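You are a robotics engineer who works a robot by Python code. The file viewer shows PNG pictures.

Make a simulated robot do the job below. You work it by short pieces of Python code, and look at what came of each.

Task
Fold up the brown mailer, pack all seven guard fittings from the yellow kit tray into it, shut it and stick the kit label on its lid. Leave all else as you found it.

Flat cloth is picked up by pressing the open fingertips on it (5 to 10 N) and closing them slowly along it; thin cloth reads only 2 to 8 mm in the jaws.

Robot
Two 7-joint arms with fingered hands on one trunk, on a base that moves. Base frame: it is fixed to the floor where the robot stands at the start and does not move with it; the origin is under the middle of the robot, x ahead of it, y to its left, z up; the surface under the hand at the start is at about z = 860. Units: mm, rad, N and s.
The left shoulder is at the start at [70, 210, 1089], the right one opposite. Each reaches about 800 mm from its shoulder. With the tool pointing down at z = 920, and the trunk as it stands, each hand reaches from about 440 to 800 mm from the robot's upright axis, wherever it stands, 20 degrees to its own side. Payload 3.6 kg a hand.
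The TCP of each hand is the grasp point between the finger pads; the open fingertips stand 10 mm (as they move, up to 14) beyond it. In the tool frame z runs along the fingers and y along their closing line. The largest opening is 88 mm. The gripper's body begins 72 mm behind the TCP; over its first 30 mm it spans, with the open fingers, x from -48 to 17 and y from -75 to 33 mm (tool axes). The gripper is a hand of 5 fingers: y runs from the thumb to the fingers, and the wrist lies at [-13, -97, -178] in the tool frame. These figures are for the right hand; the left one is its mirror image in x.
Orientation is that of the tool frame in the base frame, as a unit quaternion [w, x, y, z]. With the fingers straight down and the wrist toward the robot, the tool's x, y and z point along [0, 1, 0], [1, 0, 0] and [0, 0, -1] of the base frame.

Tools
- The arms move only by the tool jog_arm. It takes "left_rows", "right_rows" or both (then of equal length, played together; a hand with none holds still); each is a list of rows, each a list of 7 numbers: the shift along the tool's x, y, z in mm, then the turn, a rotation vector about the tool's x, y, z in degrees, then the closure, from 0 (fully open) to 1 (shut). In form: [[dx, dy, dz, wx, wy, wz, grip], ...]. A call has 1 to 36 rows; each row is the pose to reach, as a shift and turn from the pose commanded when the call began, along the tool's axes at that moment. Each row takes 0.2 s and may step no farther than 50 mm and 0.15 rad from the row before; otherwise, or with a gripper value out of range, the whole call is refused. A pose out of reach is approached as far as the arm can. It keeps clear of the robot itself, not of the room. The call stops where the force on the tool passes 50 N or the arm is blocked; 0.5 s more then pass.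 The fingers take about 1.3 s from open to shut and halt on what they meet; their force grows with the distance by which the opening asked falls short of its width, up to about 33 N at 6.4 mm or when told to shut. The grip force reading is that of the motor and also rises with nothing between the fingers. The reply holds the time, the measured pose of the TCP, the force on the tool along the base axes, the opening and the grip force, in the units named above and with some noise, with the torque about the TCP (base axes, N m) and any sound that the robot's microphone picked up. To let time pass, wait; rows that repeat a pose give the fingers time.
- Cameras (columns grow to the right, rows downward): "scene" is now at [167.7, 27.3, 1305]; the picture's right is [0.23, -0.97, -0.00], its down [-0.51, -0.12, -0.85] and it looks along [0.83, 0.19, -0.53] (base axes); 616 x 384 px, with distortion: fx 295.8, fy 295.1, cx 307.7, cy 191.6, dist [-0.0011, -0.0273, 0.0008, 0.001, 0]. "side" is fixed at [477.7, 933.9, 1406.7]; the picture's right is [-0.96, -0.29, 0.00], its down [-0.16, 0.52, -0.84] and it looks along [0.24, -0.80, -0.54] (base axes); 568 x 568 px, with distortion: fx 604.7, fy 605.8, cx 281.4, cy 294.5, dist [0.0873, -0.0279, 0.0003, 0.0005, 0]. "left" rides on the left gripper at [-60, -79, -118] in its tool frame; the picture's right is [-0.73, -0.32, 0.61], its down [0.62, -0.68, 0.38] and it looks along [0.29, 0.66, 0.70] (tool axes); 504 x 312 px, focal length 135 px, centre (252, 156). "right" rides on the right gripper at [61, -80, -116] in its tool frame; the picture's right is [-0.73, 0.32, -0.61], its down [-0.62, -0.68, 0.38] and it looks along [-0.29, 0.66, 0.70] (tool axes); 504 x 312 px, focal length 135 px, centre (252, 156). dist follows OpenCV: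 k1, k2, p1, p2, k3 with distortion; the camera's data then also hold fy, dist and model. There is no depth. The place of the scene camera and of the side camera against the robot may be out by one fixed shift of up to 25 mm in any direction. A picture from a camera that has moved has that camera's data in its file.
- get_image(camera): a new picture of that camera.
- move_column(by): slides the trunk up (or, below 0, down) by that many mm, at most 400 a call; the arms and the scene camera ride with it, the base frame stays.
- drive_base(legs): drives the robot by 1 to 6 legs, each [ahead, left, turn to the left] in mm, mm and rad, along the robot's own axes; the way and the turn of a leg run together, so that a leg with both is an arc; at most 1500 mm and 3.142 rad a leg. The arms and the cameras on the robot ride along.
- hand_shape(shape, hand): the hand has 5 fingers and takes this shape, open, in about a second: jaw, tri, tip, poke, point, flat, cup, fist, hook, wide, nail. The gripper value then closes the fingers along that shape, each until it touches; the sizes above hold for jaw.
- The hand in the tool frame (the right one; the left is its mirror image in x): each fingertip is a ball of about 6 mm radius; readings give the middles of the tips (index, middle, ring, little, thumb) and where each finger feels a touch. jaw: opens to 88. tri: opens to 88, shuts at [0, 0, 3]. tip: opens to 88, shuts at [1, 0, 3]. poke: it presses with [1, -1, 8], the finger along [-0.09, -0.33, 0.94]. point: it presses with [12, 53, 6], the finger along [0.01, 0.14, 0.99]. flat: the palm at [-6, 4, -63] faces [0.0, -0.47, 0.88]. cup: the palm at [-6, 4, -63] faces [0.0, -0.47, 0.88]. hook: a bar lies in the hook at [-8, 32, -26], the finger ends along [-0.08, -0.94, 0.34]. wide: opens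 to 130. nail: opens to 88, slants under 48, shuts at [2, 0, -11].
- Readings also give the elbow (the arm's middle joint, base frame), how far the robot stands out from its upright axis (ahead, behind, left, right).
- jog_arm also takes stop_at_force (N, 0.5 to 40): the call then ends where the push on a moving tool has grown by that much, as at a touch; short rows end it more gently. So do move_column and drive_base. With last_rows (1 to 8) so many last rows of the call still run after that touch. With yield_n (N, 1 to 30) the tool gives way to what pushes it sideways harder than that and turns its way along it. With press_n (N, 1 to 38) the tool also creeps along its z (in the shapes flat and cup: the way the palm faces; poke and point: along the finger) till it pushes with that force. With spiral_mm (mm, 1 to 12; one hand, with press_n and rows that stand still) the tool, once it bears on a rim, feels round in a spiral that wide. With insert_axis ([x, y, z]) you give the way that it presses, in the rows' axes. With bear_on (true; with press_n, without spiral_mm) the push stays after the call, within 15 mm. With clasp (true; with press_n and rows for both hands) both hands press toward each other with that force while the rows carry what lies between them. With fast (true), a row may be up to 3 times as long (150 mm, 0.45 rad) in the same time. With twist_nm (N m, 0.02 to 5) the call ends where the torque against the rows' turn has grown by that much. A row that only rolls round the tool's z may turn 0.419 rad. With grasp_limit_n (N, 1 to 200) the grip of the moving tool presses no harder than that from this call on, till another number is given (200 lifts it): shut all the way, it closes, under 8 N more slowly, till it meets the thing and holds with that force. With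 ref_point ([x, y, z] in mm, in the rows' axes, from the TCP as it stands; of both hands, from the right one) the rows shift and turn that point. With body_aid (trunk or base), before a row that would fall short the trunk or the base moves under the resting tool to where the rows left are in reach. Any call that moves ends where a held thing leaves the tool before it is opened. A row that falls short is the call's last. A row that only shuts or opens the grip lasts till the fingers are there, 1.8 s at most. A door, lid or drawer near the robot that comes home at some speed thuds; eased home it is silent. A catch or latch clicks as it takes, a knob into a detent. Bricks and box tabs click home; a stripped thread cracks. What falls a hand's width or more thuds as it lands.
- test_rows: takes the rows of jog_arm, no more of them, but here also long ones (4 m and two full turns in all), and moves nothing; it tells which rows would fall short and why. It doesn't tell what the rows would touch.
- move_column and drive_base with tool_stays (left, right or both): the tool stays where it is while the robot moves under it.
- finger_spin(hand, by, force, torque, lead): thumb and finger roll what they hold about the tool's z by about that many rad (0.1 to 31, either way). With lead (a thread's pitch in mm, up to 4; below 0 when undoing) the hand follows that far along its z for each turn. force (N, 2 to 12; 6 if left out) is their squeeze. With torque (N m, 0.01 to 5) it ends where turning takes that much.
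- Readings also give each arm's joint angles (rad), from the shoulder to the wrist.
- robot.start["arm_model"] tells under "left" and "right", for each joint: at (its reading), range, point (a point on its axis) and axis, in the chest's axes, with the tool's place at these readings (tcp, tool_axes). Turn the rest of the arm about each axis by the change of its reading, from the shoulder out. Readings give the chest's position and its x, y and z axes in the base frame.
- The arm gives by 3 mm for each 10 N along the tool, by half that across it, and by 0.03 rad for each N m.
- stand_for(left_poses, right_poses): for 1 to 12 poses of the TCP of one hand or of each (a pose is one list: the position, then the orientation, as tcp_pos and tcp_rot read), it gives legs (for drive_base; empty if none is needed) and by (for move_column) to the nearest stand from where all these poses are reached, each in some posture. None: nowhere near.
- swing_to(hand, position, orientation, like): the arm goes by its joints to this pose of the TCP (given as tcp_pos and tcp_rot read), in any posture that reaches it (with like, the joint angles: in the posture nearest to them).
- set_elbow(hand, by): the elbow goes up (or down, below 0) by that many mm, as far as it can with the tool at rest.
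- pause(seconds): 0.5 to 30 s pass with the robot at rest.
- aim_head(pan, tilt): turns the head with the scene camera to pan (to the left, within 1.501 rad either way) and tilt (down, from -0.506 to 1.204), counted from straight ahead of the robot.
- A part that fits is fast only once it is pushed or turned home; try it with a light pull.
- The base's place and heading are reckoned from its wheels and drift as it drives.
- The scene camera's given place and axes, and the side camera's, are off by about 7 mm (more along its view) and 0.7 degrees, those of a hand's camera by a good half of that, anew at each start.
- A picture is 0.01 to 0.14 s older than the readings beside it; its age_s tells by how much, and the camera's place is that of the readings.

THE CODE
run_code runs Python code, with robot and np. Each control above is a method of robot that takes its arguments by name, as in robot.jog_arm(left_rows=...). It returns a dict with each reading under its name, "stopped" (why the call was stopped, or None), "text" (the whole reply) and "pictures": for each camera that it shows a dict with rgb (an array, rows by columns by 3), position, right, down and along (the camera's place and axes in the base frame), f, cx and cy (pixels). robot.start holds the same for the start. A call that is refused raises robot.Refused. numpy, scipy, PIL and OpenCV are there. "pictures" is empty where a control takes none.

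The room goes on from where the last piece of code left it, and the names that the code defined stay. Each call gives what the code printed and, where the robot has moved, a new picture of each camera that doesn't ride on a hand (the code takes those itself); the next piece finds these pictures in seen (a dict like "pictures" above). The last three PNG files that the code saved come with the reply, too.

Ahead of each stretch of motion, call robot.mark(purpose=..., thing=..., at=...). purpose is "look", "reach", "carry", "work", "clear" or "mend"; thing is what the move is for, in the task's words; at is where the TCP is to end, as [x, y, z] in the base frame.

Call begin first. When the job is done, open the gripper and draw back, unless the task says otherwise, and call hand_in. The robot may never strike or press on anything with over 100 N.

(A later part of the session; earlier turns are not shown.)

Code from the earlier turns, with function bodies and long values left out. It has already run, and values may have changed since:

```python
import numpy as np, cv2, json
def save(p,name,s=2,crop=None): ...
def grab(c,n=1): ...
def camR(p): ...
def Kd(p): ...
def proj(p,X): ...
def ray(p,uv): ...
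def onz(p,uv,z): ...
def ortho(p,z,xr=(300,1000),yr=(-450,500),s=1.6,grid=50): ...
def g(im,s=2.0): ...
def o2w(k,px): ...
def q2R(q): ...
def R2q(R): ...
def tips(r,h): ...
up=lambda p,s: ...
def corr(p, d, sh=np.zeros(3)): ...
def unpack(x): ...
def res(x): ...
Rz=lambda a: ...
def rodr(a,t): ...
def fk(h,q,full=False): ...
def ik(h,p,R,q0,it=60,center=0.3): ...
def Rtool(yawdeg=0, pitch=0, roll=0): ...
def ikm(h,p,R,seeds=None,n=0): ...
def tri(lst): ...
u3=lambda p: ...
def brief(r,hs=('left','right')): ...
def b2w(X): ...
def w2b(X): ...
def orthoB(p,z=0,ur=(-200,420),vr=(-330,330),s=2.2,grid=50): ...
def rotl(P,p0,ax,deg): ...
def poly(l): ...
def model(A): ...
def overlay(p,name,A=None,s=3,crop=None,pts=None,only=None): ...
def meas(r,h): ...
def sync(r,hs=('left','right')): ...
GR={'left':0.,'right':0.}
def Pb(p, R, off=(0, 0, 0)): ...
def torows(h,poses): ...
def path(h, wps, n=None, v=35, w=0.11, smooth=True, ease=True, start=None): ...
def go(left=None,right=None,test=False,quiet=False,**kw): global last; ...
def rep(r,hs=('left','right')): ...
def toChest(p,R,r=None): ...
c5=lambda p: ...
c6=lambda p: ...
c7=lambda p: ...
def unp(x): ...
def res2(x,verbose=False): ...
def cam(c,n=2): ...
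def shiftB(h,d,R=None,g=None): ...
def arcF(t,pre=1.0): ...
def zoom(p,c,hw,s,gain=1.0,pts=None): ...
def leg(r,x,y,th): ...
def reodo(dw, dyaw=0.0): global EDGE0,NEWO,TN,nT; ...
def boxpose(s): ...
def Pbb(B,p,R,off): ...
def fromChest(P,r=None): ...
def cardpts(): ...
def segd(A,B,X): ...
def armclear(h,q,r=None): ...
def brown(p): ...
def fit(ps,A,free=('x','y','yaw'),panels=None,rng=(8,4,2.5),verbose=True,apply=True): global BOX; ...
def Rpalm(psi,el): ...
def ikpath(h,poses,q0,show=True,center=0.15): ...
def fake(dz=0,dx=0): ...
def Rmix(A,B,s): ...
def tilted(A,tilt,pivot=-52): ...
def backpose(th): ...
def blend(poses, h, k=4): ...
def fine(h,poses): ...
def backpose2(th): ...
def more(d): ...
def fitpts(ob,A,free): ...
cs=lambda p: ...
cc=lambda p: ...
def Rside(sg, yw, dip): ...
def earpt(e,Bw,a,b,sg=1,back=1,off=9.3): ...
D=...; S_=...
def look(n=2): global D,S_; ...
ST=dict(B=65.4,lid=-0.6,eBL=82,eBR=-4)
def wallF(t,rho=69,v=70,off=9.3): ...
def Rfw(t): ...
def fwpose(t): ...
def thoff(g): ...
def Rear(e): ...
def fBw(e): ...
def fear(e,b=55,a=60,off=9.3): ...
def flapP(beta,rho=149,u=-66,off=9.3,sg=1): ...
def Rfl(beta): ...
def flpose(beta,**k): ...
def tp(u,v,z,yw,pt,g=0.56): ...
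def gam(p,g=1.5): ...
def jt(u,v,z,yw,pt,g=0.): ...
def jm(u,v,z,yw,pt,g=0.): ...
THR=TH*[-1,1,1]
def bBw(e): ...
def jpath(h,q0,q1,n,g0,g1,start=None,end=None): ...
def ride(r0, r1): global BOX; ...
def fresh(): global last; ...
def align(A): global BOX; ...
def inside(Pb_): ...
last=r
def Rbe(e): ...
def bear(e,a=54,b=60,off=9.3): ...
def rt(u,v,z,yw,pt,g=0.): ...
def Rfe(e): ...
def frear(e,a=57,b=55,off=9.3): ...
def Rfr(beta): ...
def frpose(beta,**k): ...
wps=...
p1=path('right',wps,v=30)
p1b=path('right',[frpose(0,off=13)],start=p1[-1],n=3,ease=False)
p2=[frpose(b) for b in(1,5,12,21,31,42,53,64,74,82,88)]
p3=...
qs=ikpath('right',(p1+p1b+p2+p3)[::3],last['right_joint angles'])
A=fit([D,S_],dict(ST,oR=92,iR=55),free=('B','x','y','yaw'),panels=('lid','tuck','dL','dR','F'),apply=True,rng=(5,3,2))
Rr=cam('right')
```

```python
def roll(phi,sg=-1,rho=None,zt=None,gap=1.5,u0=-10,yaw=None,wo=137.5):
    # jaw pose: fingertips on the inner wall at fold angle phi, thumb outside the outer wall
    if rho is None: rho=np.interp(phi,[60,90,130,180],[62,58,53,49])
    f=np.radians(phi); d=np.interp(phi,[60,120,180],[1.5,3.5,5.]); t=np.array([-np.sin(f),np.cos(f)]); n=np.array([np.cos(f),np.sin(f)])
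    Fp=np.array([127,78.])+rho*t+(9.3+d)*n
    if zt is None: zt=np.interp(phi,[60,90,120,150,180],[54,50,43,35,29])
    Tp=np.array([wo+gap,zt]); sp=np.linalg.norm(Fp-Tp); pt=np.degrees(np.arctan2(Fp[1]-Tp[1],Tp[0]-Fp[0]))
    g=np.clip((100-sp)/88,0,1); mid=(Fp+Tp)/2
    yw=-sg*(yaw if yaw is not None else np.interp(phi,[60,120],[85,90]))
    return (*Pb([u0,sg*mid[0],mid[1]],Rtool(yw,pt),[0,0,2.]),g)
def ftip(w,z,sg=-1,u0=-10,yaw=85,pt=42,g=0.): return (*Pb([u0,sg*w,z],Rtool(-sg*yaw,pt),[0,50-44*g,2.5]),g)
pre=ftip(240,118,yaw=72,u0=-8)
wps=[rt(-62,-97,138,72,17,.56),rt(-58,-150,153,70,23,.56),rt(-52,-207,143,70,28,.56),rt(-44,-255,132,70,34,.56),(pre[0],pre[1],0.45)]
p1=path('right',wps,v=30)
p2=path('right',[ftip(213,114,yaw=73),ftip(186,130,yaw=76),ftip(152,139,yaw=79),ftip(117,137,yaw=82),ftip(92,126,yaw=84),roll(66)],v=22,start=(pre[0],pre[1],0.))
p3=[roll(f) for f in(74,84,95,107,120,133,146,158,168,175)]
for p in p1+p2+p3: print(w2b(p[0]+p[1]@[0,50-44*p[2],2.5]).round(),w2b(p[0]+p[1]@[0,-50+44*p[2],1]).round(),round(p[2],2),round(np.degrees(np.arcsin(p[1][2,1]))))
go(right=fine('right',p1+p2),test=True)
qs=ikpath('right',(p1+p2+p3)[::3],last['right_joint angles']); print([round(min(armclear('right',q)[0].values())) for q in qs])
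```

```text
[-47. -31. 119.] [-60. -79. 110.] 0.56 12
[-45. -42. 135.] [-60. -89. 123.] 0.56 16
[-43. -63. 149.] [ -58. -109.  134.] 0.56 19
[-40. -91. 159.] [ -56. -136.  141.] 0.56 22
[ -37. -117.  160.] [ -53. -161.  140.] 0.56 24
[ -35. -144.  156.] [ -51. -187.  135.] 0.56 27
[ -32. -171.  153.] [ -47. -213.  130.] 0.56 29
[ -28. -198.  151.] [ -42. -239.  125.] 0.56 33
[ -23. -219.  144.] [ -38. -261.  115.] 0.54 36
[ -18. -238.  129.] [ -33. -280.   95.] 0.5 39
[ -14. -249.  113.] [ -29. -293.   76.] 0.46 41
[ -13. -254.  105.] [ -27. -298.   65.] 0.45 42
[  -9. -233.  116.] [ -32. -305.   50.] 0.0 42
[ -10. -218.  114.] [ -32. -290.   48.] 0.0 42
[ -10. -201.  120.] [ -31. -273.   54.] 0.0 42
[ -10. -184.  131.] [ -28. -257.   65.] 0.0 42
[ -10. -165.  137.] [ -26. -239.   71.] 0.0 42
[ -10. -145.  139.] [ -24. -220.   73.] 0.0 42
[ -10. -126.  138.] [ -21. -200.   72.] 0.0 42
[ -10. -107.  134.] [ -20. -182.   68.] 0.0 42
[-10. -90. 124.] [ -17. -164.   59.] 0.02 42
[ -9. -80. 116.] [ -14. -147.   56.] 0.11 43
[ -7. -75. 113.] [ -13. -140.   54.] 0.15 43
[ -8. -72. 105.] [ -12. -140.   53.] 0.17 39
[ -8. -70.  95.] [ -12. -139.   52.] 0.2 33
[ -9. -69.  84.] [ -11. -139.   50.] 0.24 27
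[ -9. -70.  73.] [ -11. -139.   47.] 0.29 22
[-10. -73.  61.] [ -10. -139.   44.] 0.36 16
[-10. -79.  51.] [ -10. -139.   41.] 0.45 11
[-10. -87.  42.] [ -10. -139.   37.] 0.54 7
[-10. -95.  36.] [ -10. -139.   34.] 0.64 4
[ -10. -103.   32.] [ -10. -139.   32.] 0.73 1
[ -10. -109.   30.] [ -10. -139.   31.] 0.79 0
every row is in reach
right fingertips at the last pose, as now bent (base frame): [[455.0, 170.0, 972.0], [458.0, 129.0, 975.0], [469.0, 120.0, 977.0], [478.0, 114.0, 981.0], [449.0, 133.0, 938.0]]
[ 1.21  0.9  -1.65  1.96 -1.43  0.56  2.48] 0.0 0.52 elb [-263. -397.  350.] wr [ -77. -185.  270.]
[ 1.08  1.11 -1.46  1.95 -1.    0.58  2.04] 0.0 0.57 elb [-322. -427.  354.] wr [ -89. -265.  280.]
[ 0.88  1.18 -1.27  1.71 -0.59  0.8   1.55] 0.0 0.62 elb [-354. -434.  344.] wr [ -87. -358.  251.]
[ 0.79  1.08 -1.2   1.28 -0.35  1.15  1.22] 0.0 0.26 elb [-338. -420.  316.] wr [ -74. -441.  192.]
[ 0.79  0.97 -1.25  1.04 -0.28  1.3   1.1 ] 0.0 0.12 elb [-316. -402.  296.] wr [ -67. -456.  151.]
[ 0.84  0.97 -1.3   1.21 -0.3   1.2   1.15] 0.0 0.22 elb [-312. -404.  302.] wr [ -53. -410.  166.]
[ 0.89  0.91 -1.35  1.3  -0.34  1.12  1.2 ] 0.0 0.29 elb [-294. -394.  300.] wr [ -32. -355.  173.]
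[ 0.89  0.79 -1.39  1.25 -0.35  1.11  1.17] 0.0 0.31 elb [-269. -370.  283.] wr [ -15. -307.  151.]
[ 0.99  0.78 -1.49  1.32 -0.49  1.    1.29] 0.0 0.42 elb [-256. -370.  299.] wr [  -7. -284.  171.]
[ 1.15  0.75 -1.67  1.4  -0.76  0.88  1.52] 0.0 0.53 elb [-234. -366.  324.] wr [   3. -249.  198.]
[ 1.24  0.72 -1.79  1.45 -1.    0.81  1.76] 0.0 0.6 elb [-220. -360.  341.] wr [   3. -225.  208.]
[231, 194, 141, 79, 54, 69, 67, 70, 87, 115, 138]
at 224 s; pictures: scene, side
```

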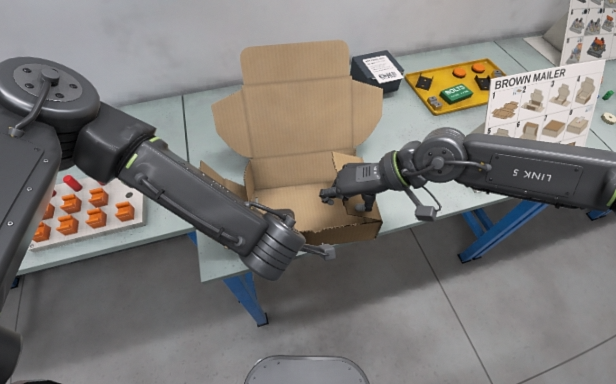

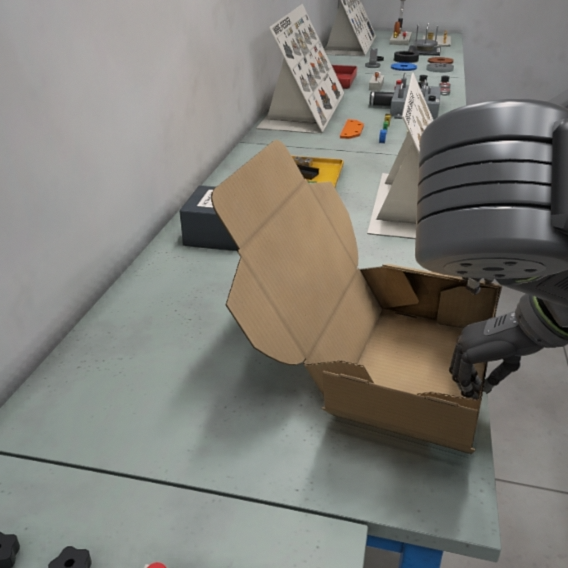

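```python
pre=ftip(233,121,yaw=72,u0=-8,pt=38)
wps=[rt(-62,-97,138,72,17,.56),rt(-58,-150,153,70,23,.56),rt(-52,-207,143,70,28,.56),rt(-44,-255,132,70,33,.56),(pre[0],pre[1],0.45)]
p1=path('right',wps,v=32)
robot.mark(purpose="reach",thing="mailer right inner wall",at=[float(x) for x in p1[-1][0]])
r=go(right=fine('right',p1))
r=robot.hand_shape(shape='jaw',hand='right'); last=r; sync(r,['right']); GR['right']=0.; rep(r)
look()
A=fit([D,S_],dict(ST,oR=46,iR=22),free=('B','x','y','yaw'),panels=('lid','tuck','dL','dR','F'),apply=True,rng=(5,3,2))
overlay(S_,'o3.png',A,4,(200,100,490,280)); overlay(gam(D),'o.png',A,4,(300,200,560,470))
```

```text
t=226.8 stopped=None
 left_still pressing with: 25
 left_touch: [[-5.3, 3.5, 2.3], [7.2, 2.5, 2.1], [22.7, 0.4, 0.2], -, [-0.2, -1.1, -1.0]]
 right joints allow a turn about the tool's z of: [1.222, -0.175]
 right: tcpB=[ -21.97 -270.53   92.6 ] cmdB=[ -20.65 -271.94   92.19] F_B=[-0.12  0.19 -0.1 ] w=48.8 g=0.0
   idx=[ -16.42 -253.81  118.45] mid=[ -22.64 -297.91  121.78] thumb=[ -31.42 -300.6    81.77] q=[0.77, 1.011, -1.166, 1.14, -0.398, 1.241, 1.199] elb=[114.1, -113.7, 1165.8]
t=227.7 stopped=None
 left_still pressing with: 25
 left_touch: [[-4.4, 2.8, 2.3], [8.5, 1.9, 1.7], [23.0, -0.4, -0.4], -, [-1.5, -0.4, -1.6]]
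 left: tcpB=[-80.84  59.82  42.4 ] cmdB=[-79.17  60.53  39.1 ] F_B=[ 0.67  1.56 22.3 ] w=6.1 g=32.9
   idx=[-75.43  54.07  39.93] mid=[-75.59  67.23  41.38] thumb=[-84.16  58.79  43.62] q=[1.477, 0.328, -2.243, 2.143, 0.546, -1.382, 2.248] elb=[445.9, 569.2, 1246.7]
 right: tcpB=[ -21.98 -270.43   92.4 ] cmdB=[ -21.98 -270.43   92.4 ] F_B=[-0.19 -0.12  0.2 ] w=77.4 g=0.1
   idx=[ -14.87 -231.88  120.3 ] mid=[  -2.36 -237.99  116.48] thumb=[ -35.18 -306.31   61.39] q=[0.77, 1.011, -1.166, 1.141, -0.4, 1.237, 1.201] elb=[114.1, -113.7, 1165.8]
fit {'B': 57.3, 'x': 0.0, 'y': 0.3, 'yaw': -0.0} n [75, 74] mad 0.27
at 228 s; pictures: scene, side, o3.png, o.png
```

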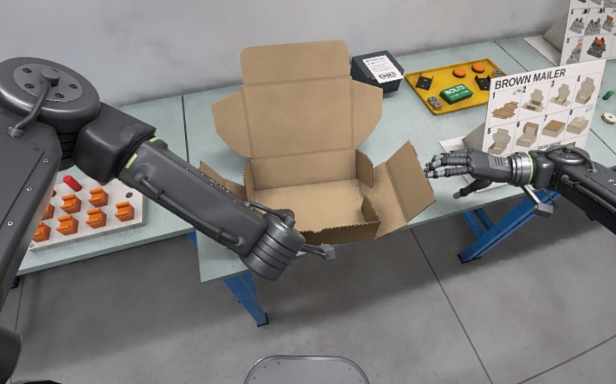

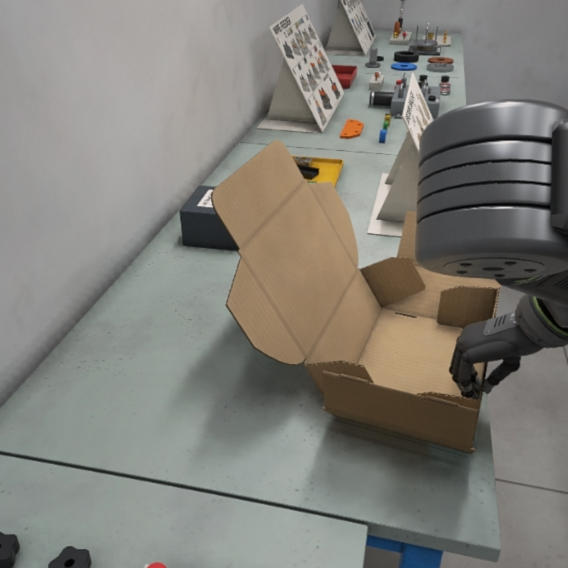

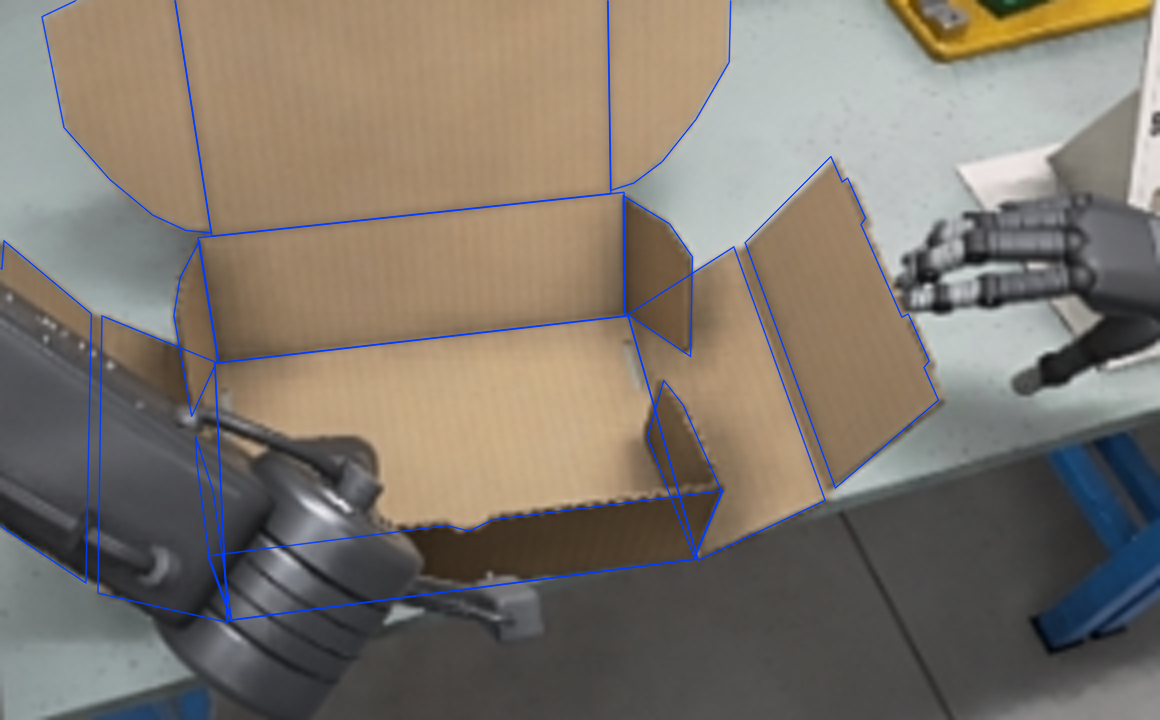

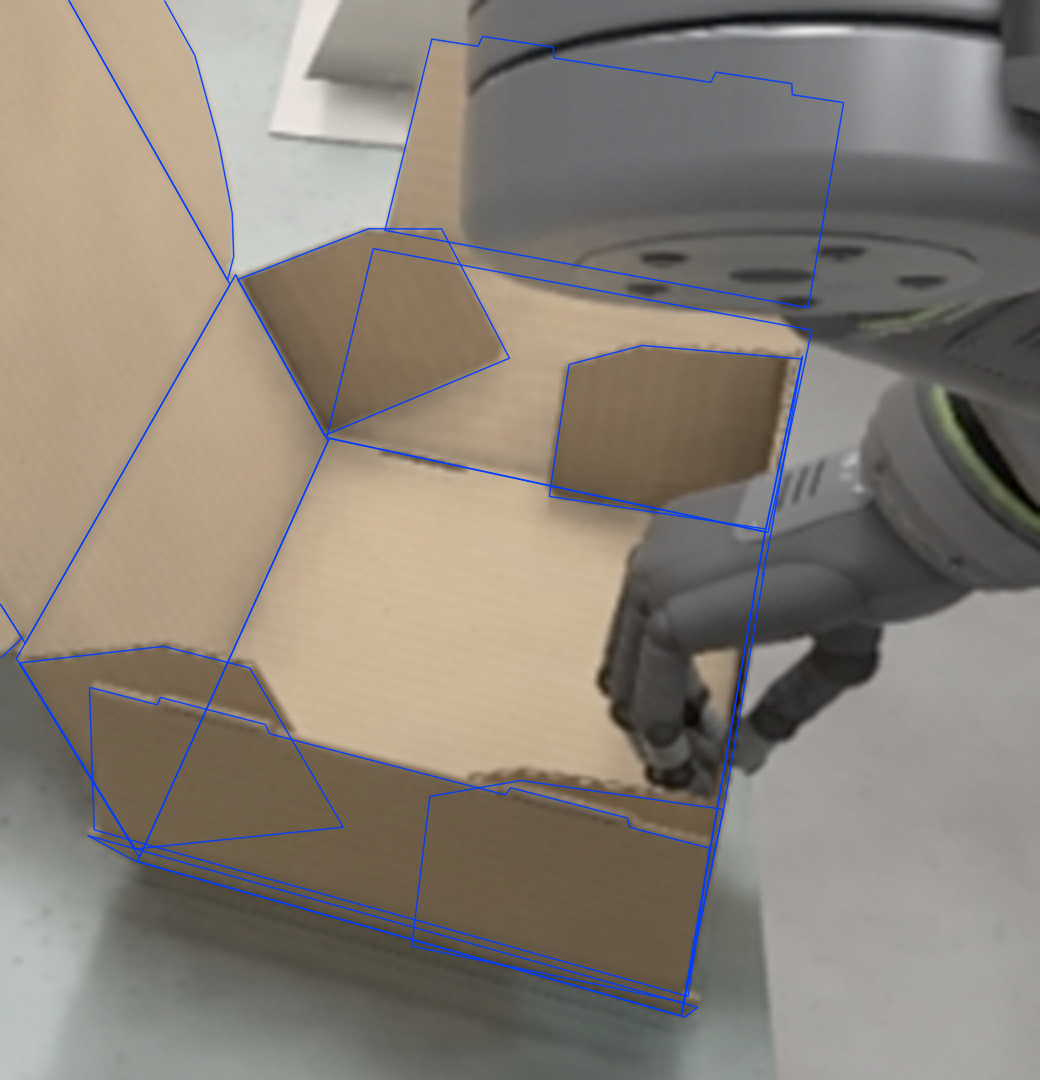

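```python
ST.update(B=57.3,oR=45,iR=22)
p2=path('right',[ftip(212,116,yaw=73,pt=39),ftip(186,130,yaw=76,pt=40),ftip(152,139,yaw=79),ftip(117,137,yaw=82),ftip(93,127,yaw=84),roll(63)],v=22)
robot.mark(purpose="work",thing="mailer right wall",at=[float(x) for x in p2[-1][0]])
r=go(right=fine('right',p2))
look()
A=fit([D,S_],dict(ST,oR=90,iR=63),free=('B','x','y','yaw'),panels=('lid','tuck','dL','dR','F'),apply=True,rng=(5,3,2))
overlay(S_,'o3.png',A,4,(200,100,490,280),only=('oR','iR','F','B')); overlay(gam(D),'o.png',A,4,(300,200,560,470),only=('oR','iR','F','B'))
L=cam('left'); overlay(gam(L),'l.png',A,3,only=('iR','oR','eFR','eBR'))
```

```text
t=230.5 stopped=None
 left_still pressing with: 25
 left_touch: [[-4.7, 3.2, 2.4], [8.1, 2.1, 0.8], [23.1, 0.9, 0.6], -, [-0.6, -1.7, -2.0]]
 right_touch: [[5.8, 30.3, 10.8], -, -, -, [-4.0, -23.2, 6.3]]
 right joints allow a turn about the tool's z of: [4.538, -0.349]
 right: tcpB=[  -6.58 -114.66   86.8 ] cmdB=[ -10.12 -109.44   86.05] F_B=[ 2.99 -9.38  1.5 ] w=67.5 g=4.5
   idx=[ -8.07 -90.16 103.23] mid=[  4.32 -88.39 109.  ] thumb=[  -3.65 -130.65   64.68] q=[0.787, 0.752, -1.208, 1.223, -0.463, 1.155, 1.222] elb=[167.4, -71.0, 1127.9]
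fit {'B': 59.5, 'x': 5.5, 'y': 3.5, 'yaw': 2.1} n [72, 95] mad 0.43
at 231 s; pictures: scene, side, o3.png, o.png, l.png
```

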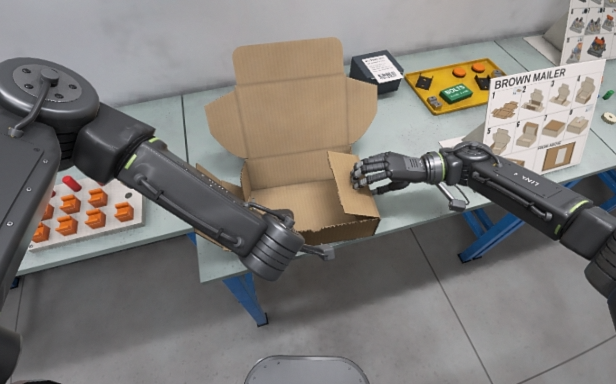

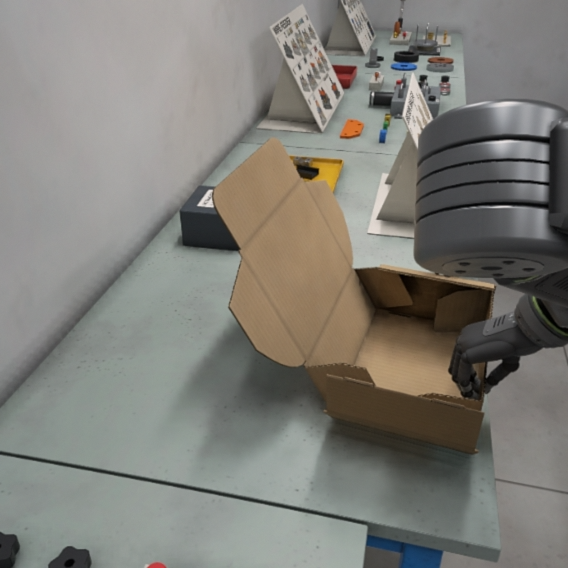

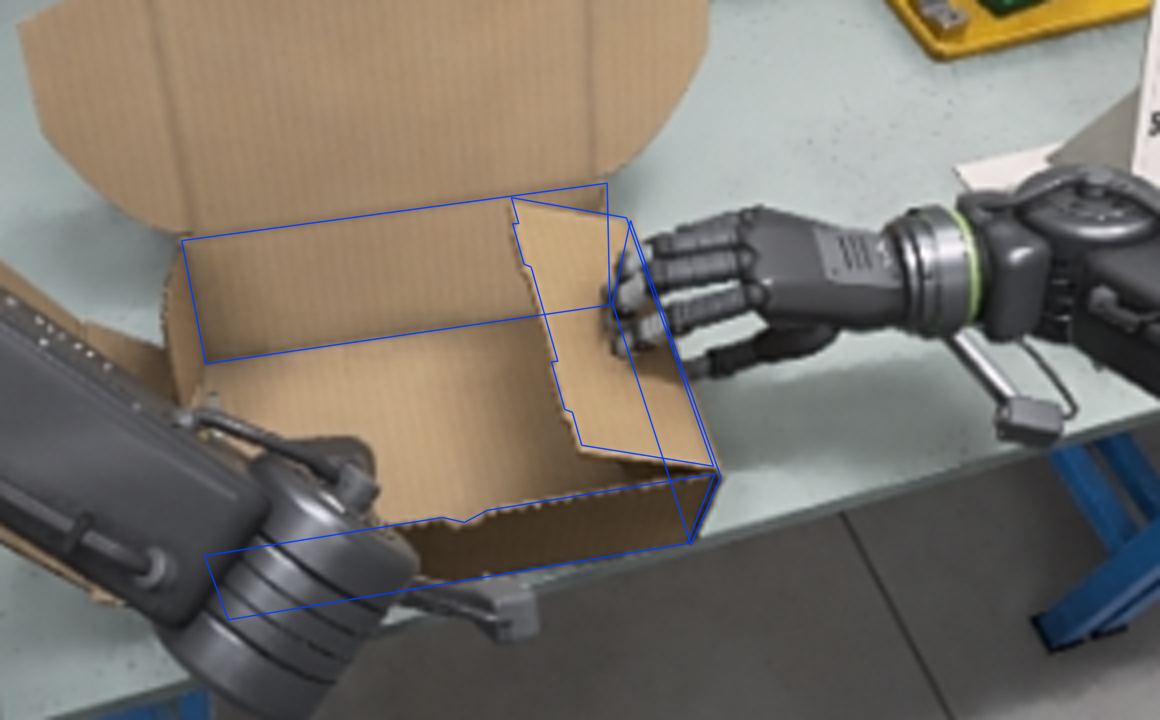

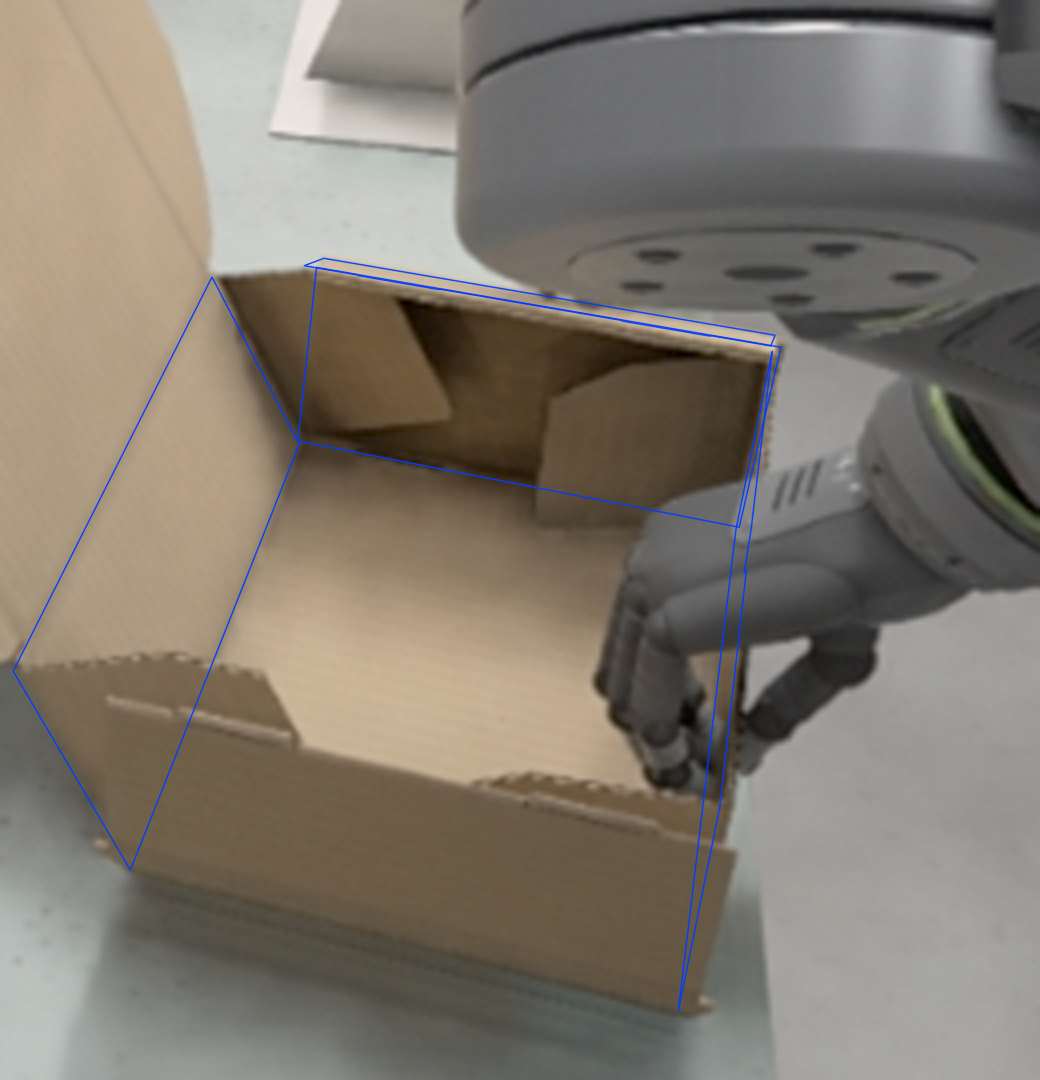

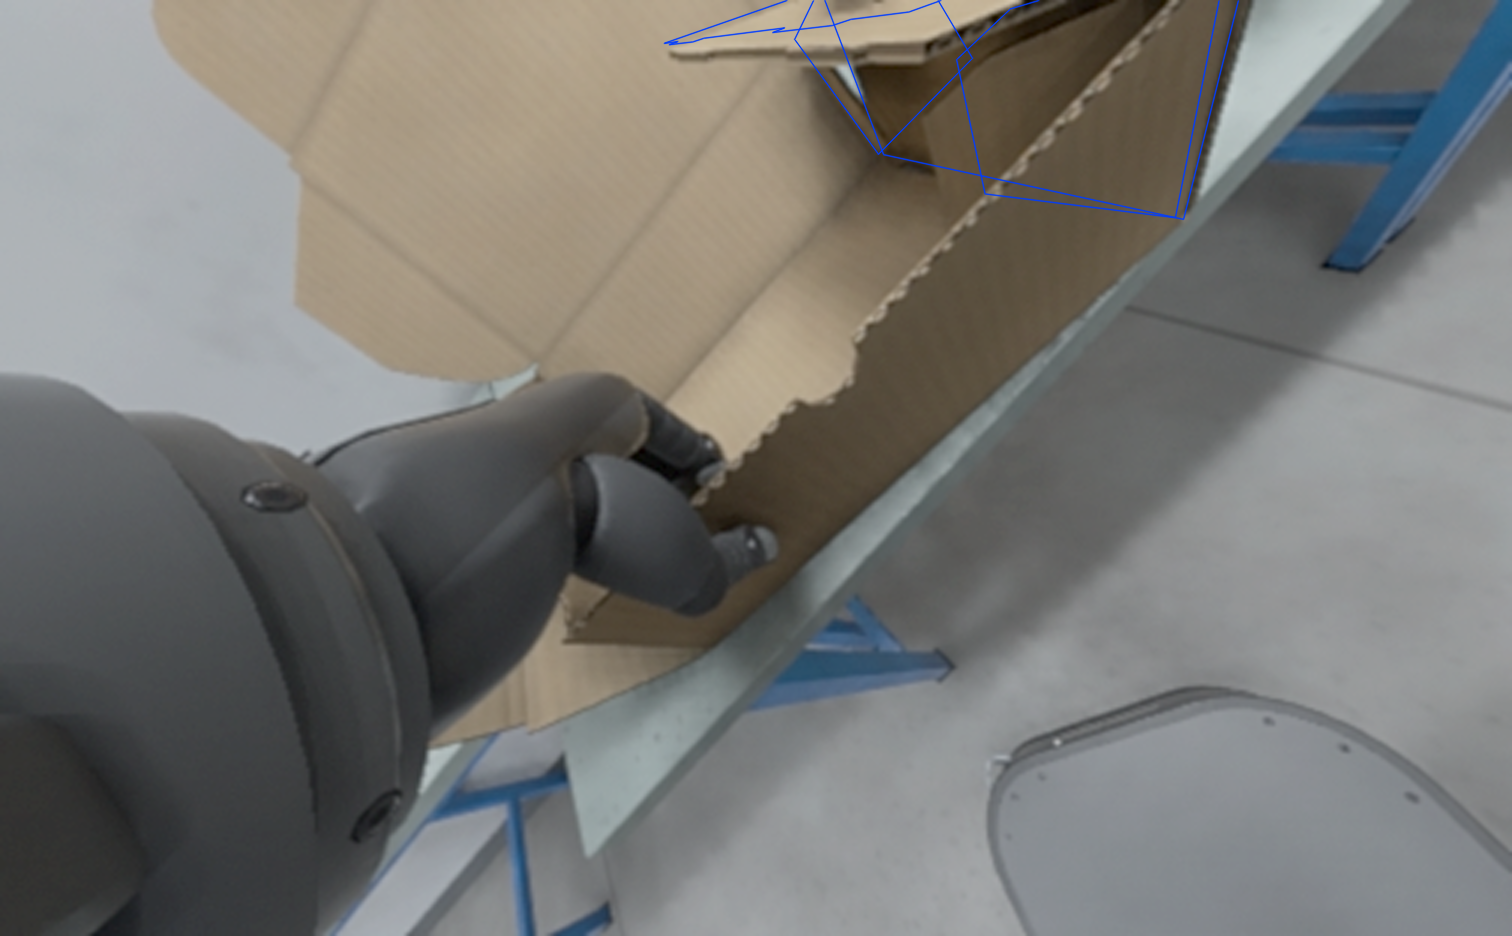

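```python
print(r['text']); print(torows.__name__, [round(p[2],3) for p in p2])
A=fit([D,S_],dict(A,oR=90,iR=63),free=('F','B','x','y','yaw','iR'),panels=('lid','tuck','dL','dR','F','iR'),apply=True,rng=(5,3,2))
print(w2b(tips(r,'right')))
Rr=cam('right'); overlay(gam(Rr),'r.png',A,3,only=('iR','oR'))
save(gam(S_),'o3.png',8,(310,130,470,240))
```

```text
time_s: 230.5
left_tcp_pos: [399.0, 331.7, 905.6]
left_tcp_rot: [-0.024, 0.761, 0.648, -0.02]
left_contact_force: [2.8, 3.7, 25.0]
left_still pressing with: 25
left_torque: [0.0, -0.1, -0.08]
left_width: 6.4
left_grasp_force: 32.8
left_shape: jaw
left_fingertips: [[-5.3, 6.0, 2.1], [7.8, 4.7, 0.7], [22.6, 2.2, 0.7], [35.9, 4.0, -11.3], [-0.5, -4.4, -0.5]]
left_touch: [[-4.7, 3.2, 2.4], [8.1, 2.1, 0.8], [23.1, 0.9, 0.6], -, [-0.6, -1.7, -2.0]]
left_joint angles: [1.475, 0.332, -2.244, 2.145, 0.543, -1.386, 2.251]
left_elbow: [448.1, 573.4, 1243.9]
right_tcp_pos: [457.3, 152.8, 949.8]
right_tcp_rot: [0.036, 0.081, 0.921, 0.379]
right_contact_force: [2.2, -9.6, 1.5]
right_torque: [0.0, -0.02, 0.03]
right_width: 67.5
right_grasp_force: 4.5
right_shape: jaw
right_fingertips: [[3.7, 28.8, 5.4], [-8.5, 34.9, 3.4], [-22.6, 37.7, -0.1], [-35.7, 39.3, -11.9], [-4.3, -26.7, 4.7]]
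right_touch: [[5.8, 30.3, 10.8], -, -, -, [-4.0, -23.2, 6.3]]
right_joint angles: [0.787, 0.752, -1.208, 1.223, -0.463, 1.155, 1.222]
right_elbow: [167.4, -71.0, 1127.9]
right joints allow a turn about the tool's z of: [4.538, -0.349]
trunk travel left (down, up): [-828.0, 112.0]
robot x, y, heading: [23.9, 378.7, -0.242]
stands out: [550.0, 267.0, 356.0, 473.0]
chest position: [24.1, 376.4, 1292.0]
chest axes: [[0.9706, -0.2407, -0.0015], [0.2407, 0.9706, 0.0019], [0.001, -0.0022, 1.0]]
head pan, tilt: [0.002, 0.979]
torows [np.float64(0.0), np.float64(0.0), np.float64(0.0), np.float64(0.0), np.float64(0.0), np.float64(0.0), np.float64(0.0), np.float64(0.009), np.float64(0.098), np.float64(0.14)]
fit {'F': 89.6, 'B': 59.3, 'x': 0.3, 'y': -1.6, 'yaw': 0.4, 'iR': 67.0} n [90, 107] mad 0.4
[[ -17.84  -91.37  103.23]
 [  -5.38  -90.13  109.  ]
 [   8.5   -92.52  113.53]
 [  20.45 -101.4   123.1 ]
 [ -15.17 -132.01   64.68]]
at 231 s; pictures: r.png, o3.png
```

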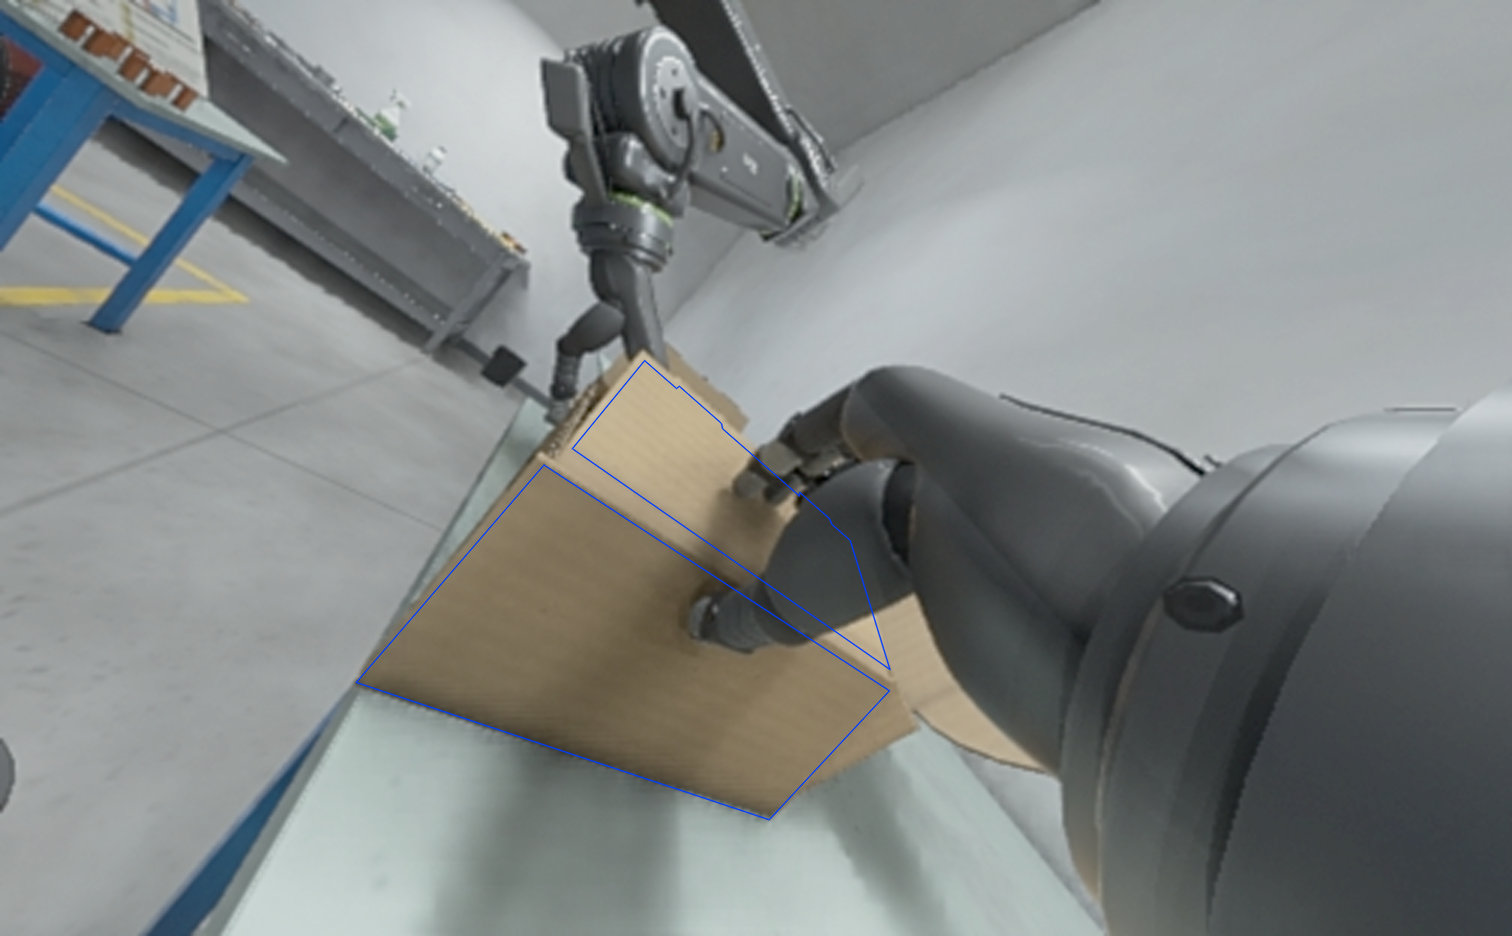

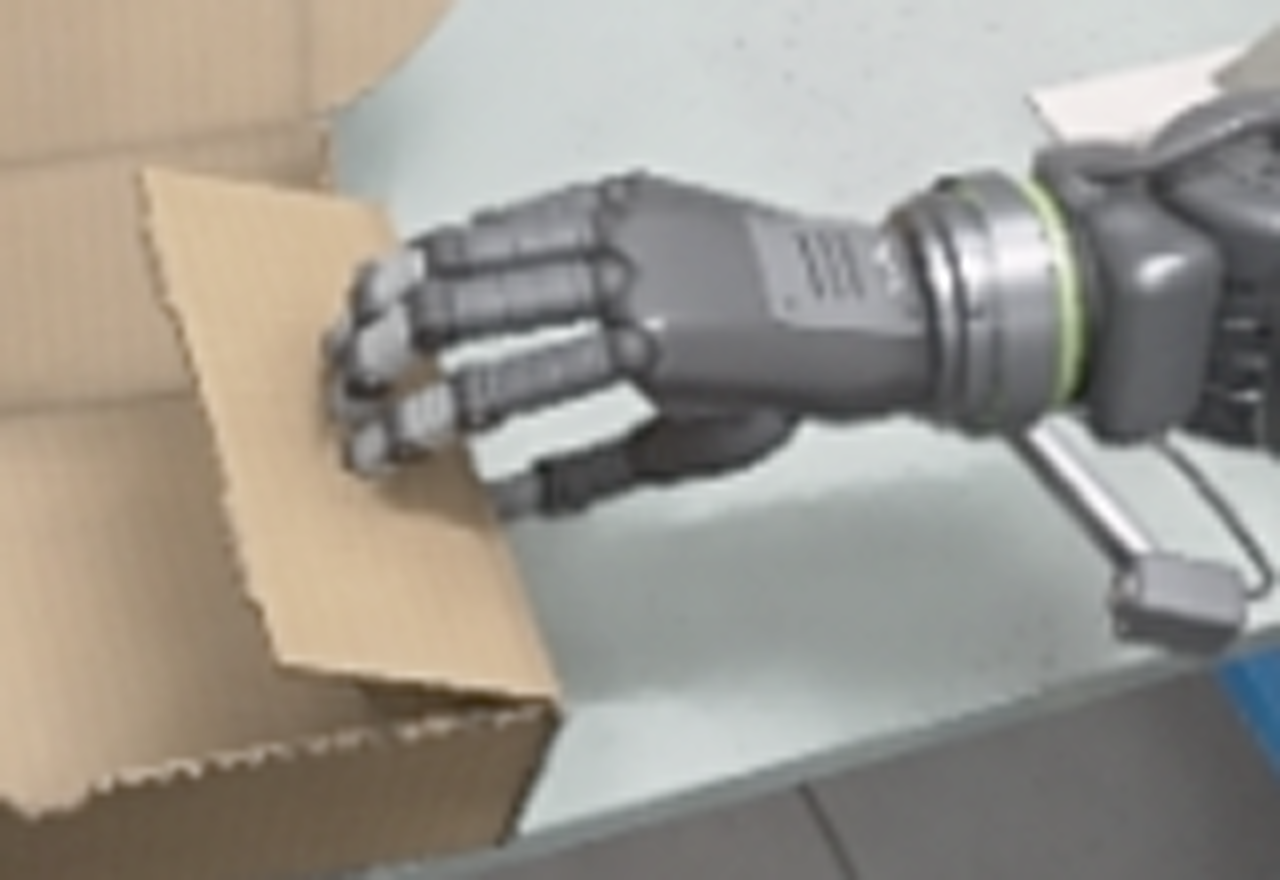

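```python
p1=path('right',[ftip(76,114,yaw=85,pt=41,u0=-12)],n=3,ease=False)
for p in p1: print(w2b(p[0]).round(),p[2])
robot.mark(purpose="mend",thing="mailer right inner wall",at=[float(x) for x in p1[-1][0]])
r=go(right=p1,grasp_limit_n=9); rep(r,['left'])
look()
A=fit([D,S_],dict(A),free=('F','B','x','y','yaw','iR'),panels=('lid','tuck','dL','dR','F','iR'),apply=True,rng=(5,3,2))
overlay(S_,'o3.png',A,4,(200,100,490,280),only=('oR','iR','F','B')); overlay(gam(D),'o.png',A,4,(300,200,560,470),only=('oR','iR','F','B','eBL','iL'))
Rr=cam('right'); overlay(gam(Rr),'r.png',A,3,only=('iR','oR'))
```

```text
[ -19. -112.   85.] 0.09324159409778474
[ -17. -114.   84.] 0.04662079704889237
[ -15. -115.   83.] 0.0
t=231.8 stopped=None
 left_still pressing with: 25
 left_touch: [[-4.8, 2.7, 2.5], [7.2, 2.1, 2.0], [23.2, -0.4, -1.1], -, [-2.0, -1.1, -1.1]]
 right_touch: [-, [-6.2, 54.0, 8.8], -, -, -]
 right joints allow a turn about the tool's z of: [4.538, -0.349]
 right: tcpB=[ -13.89 -116.16   83.6 ] cmdB=[ -15.43 -115.23   83.08] F_B=[ 0.64 -0.87  0.1 ] w=83.8 g=0.1
   idx=[-15.58 -76.52 115.2 ] mid=[ -1.28 -76.18 115.45] thumb=[ -16.53 -153.04   48.7 ] q=[0.834, 0.731, -1.243, 1.19, -0.517, 1.178, 1.25] elb=[179.0, -63.7, 1130.7]
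t=231.8 stopped=None
 left_still pressing with: 25
 left_touch: [[-4.8, 2.7, 2.5], [7.2, 2.1, 2.0], [23.2, -0.4, -1.1], -, [-2.0, -1.1, -1.1]]
 right_touch: [-, [-6.2, 54.0, 8.8], -, -, -]
 right joints allow a turn about the tool's z of: [4.538, -0.349]
 left: tcpB=[-83.35  60.65  42.6 ] cmdB=[-82.48  61.96  39.1 ] F_B=[ 1.9   2.58 24.7 ] w=6.4 g=33.2
   idx=[-78.17  54.69  40.13] mid=[-77.81  67.84  41.6 ] thumb=[-86.74  58.34  44.4 ] q=[1.475, 0.328, -2.243, 2.142, 0.543, -1.386, 2.25] elb=[444.4, 572.2, 1245.5]
fit {'F': 91.3, 'B': 57.5, 'x': -3.0, 'y': 0.6, 'yaw': -0.1, 'iR': 64.2} n [95, 106] mad 0.35
at 232 s; pictures: scene, side, o3.png, o.png, r.png
```

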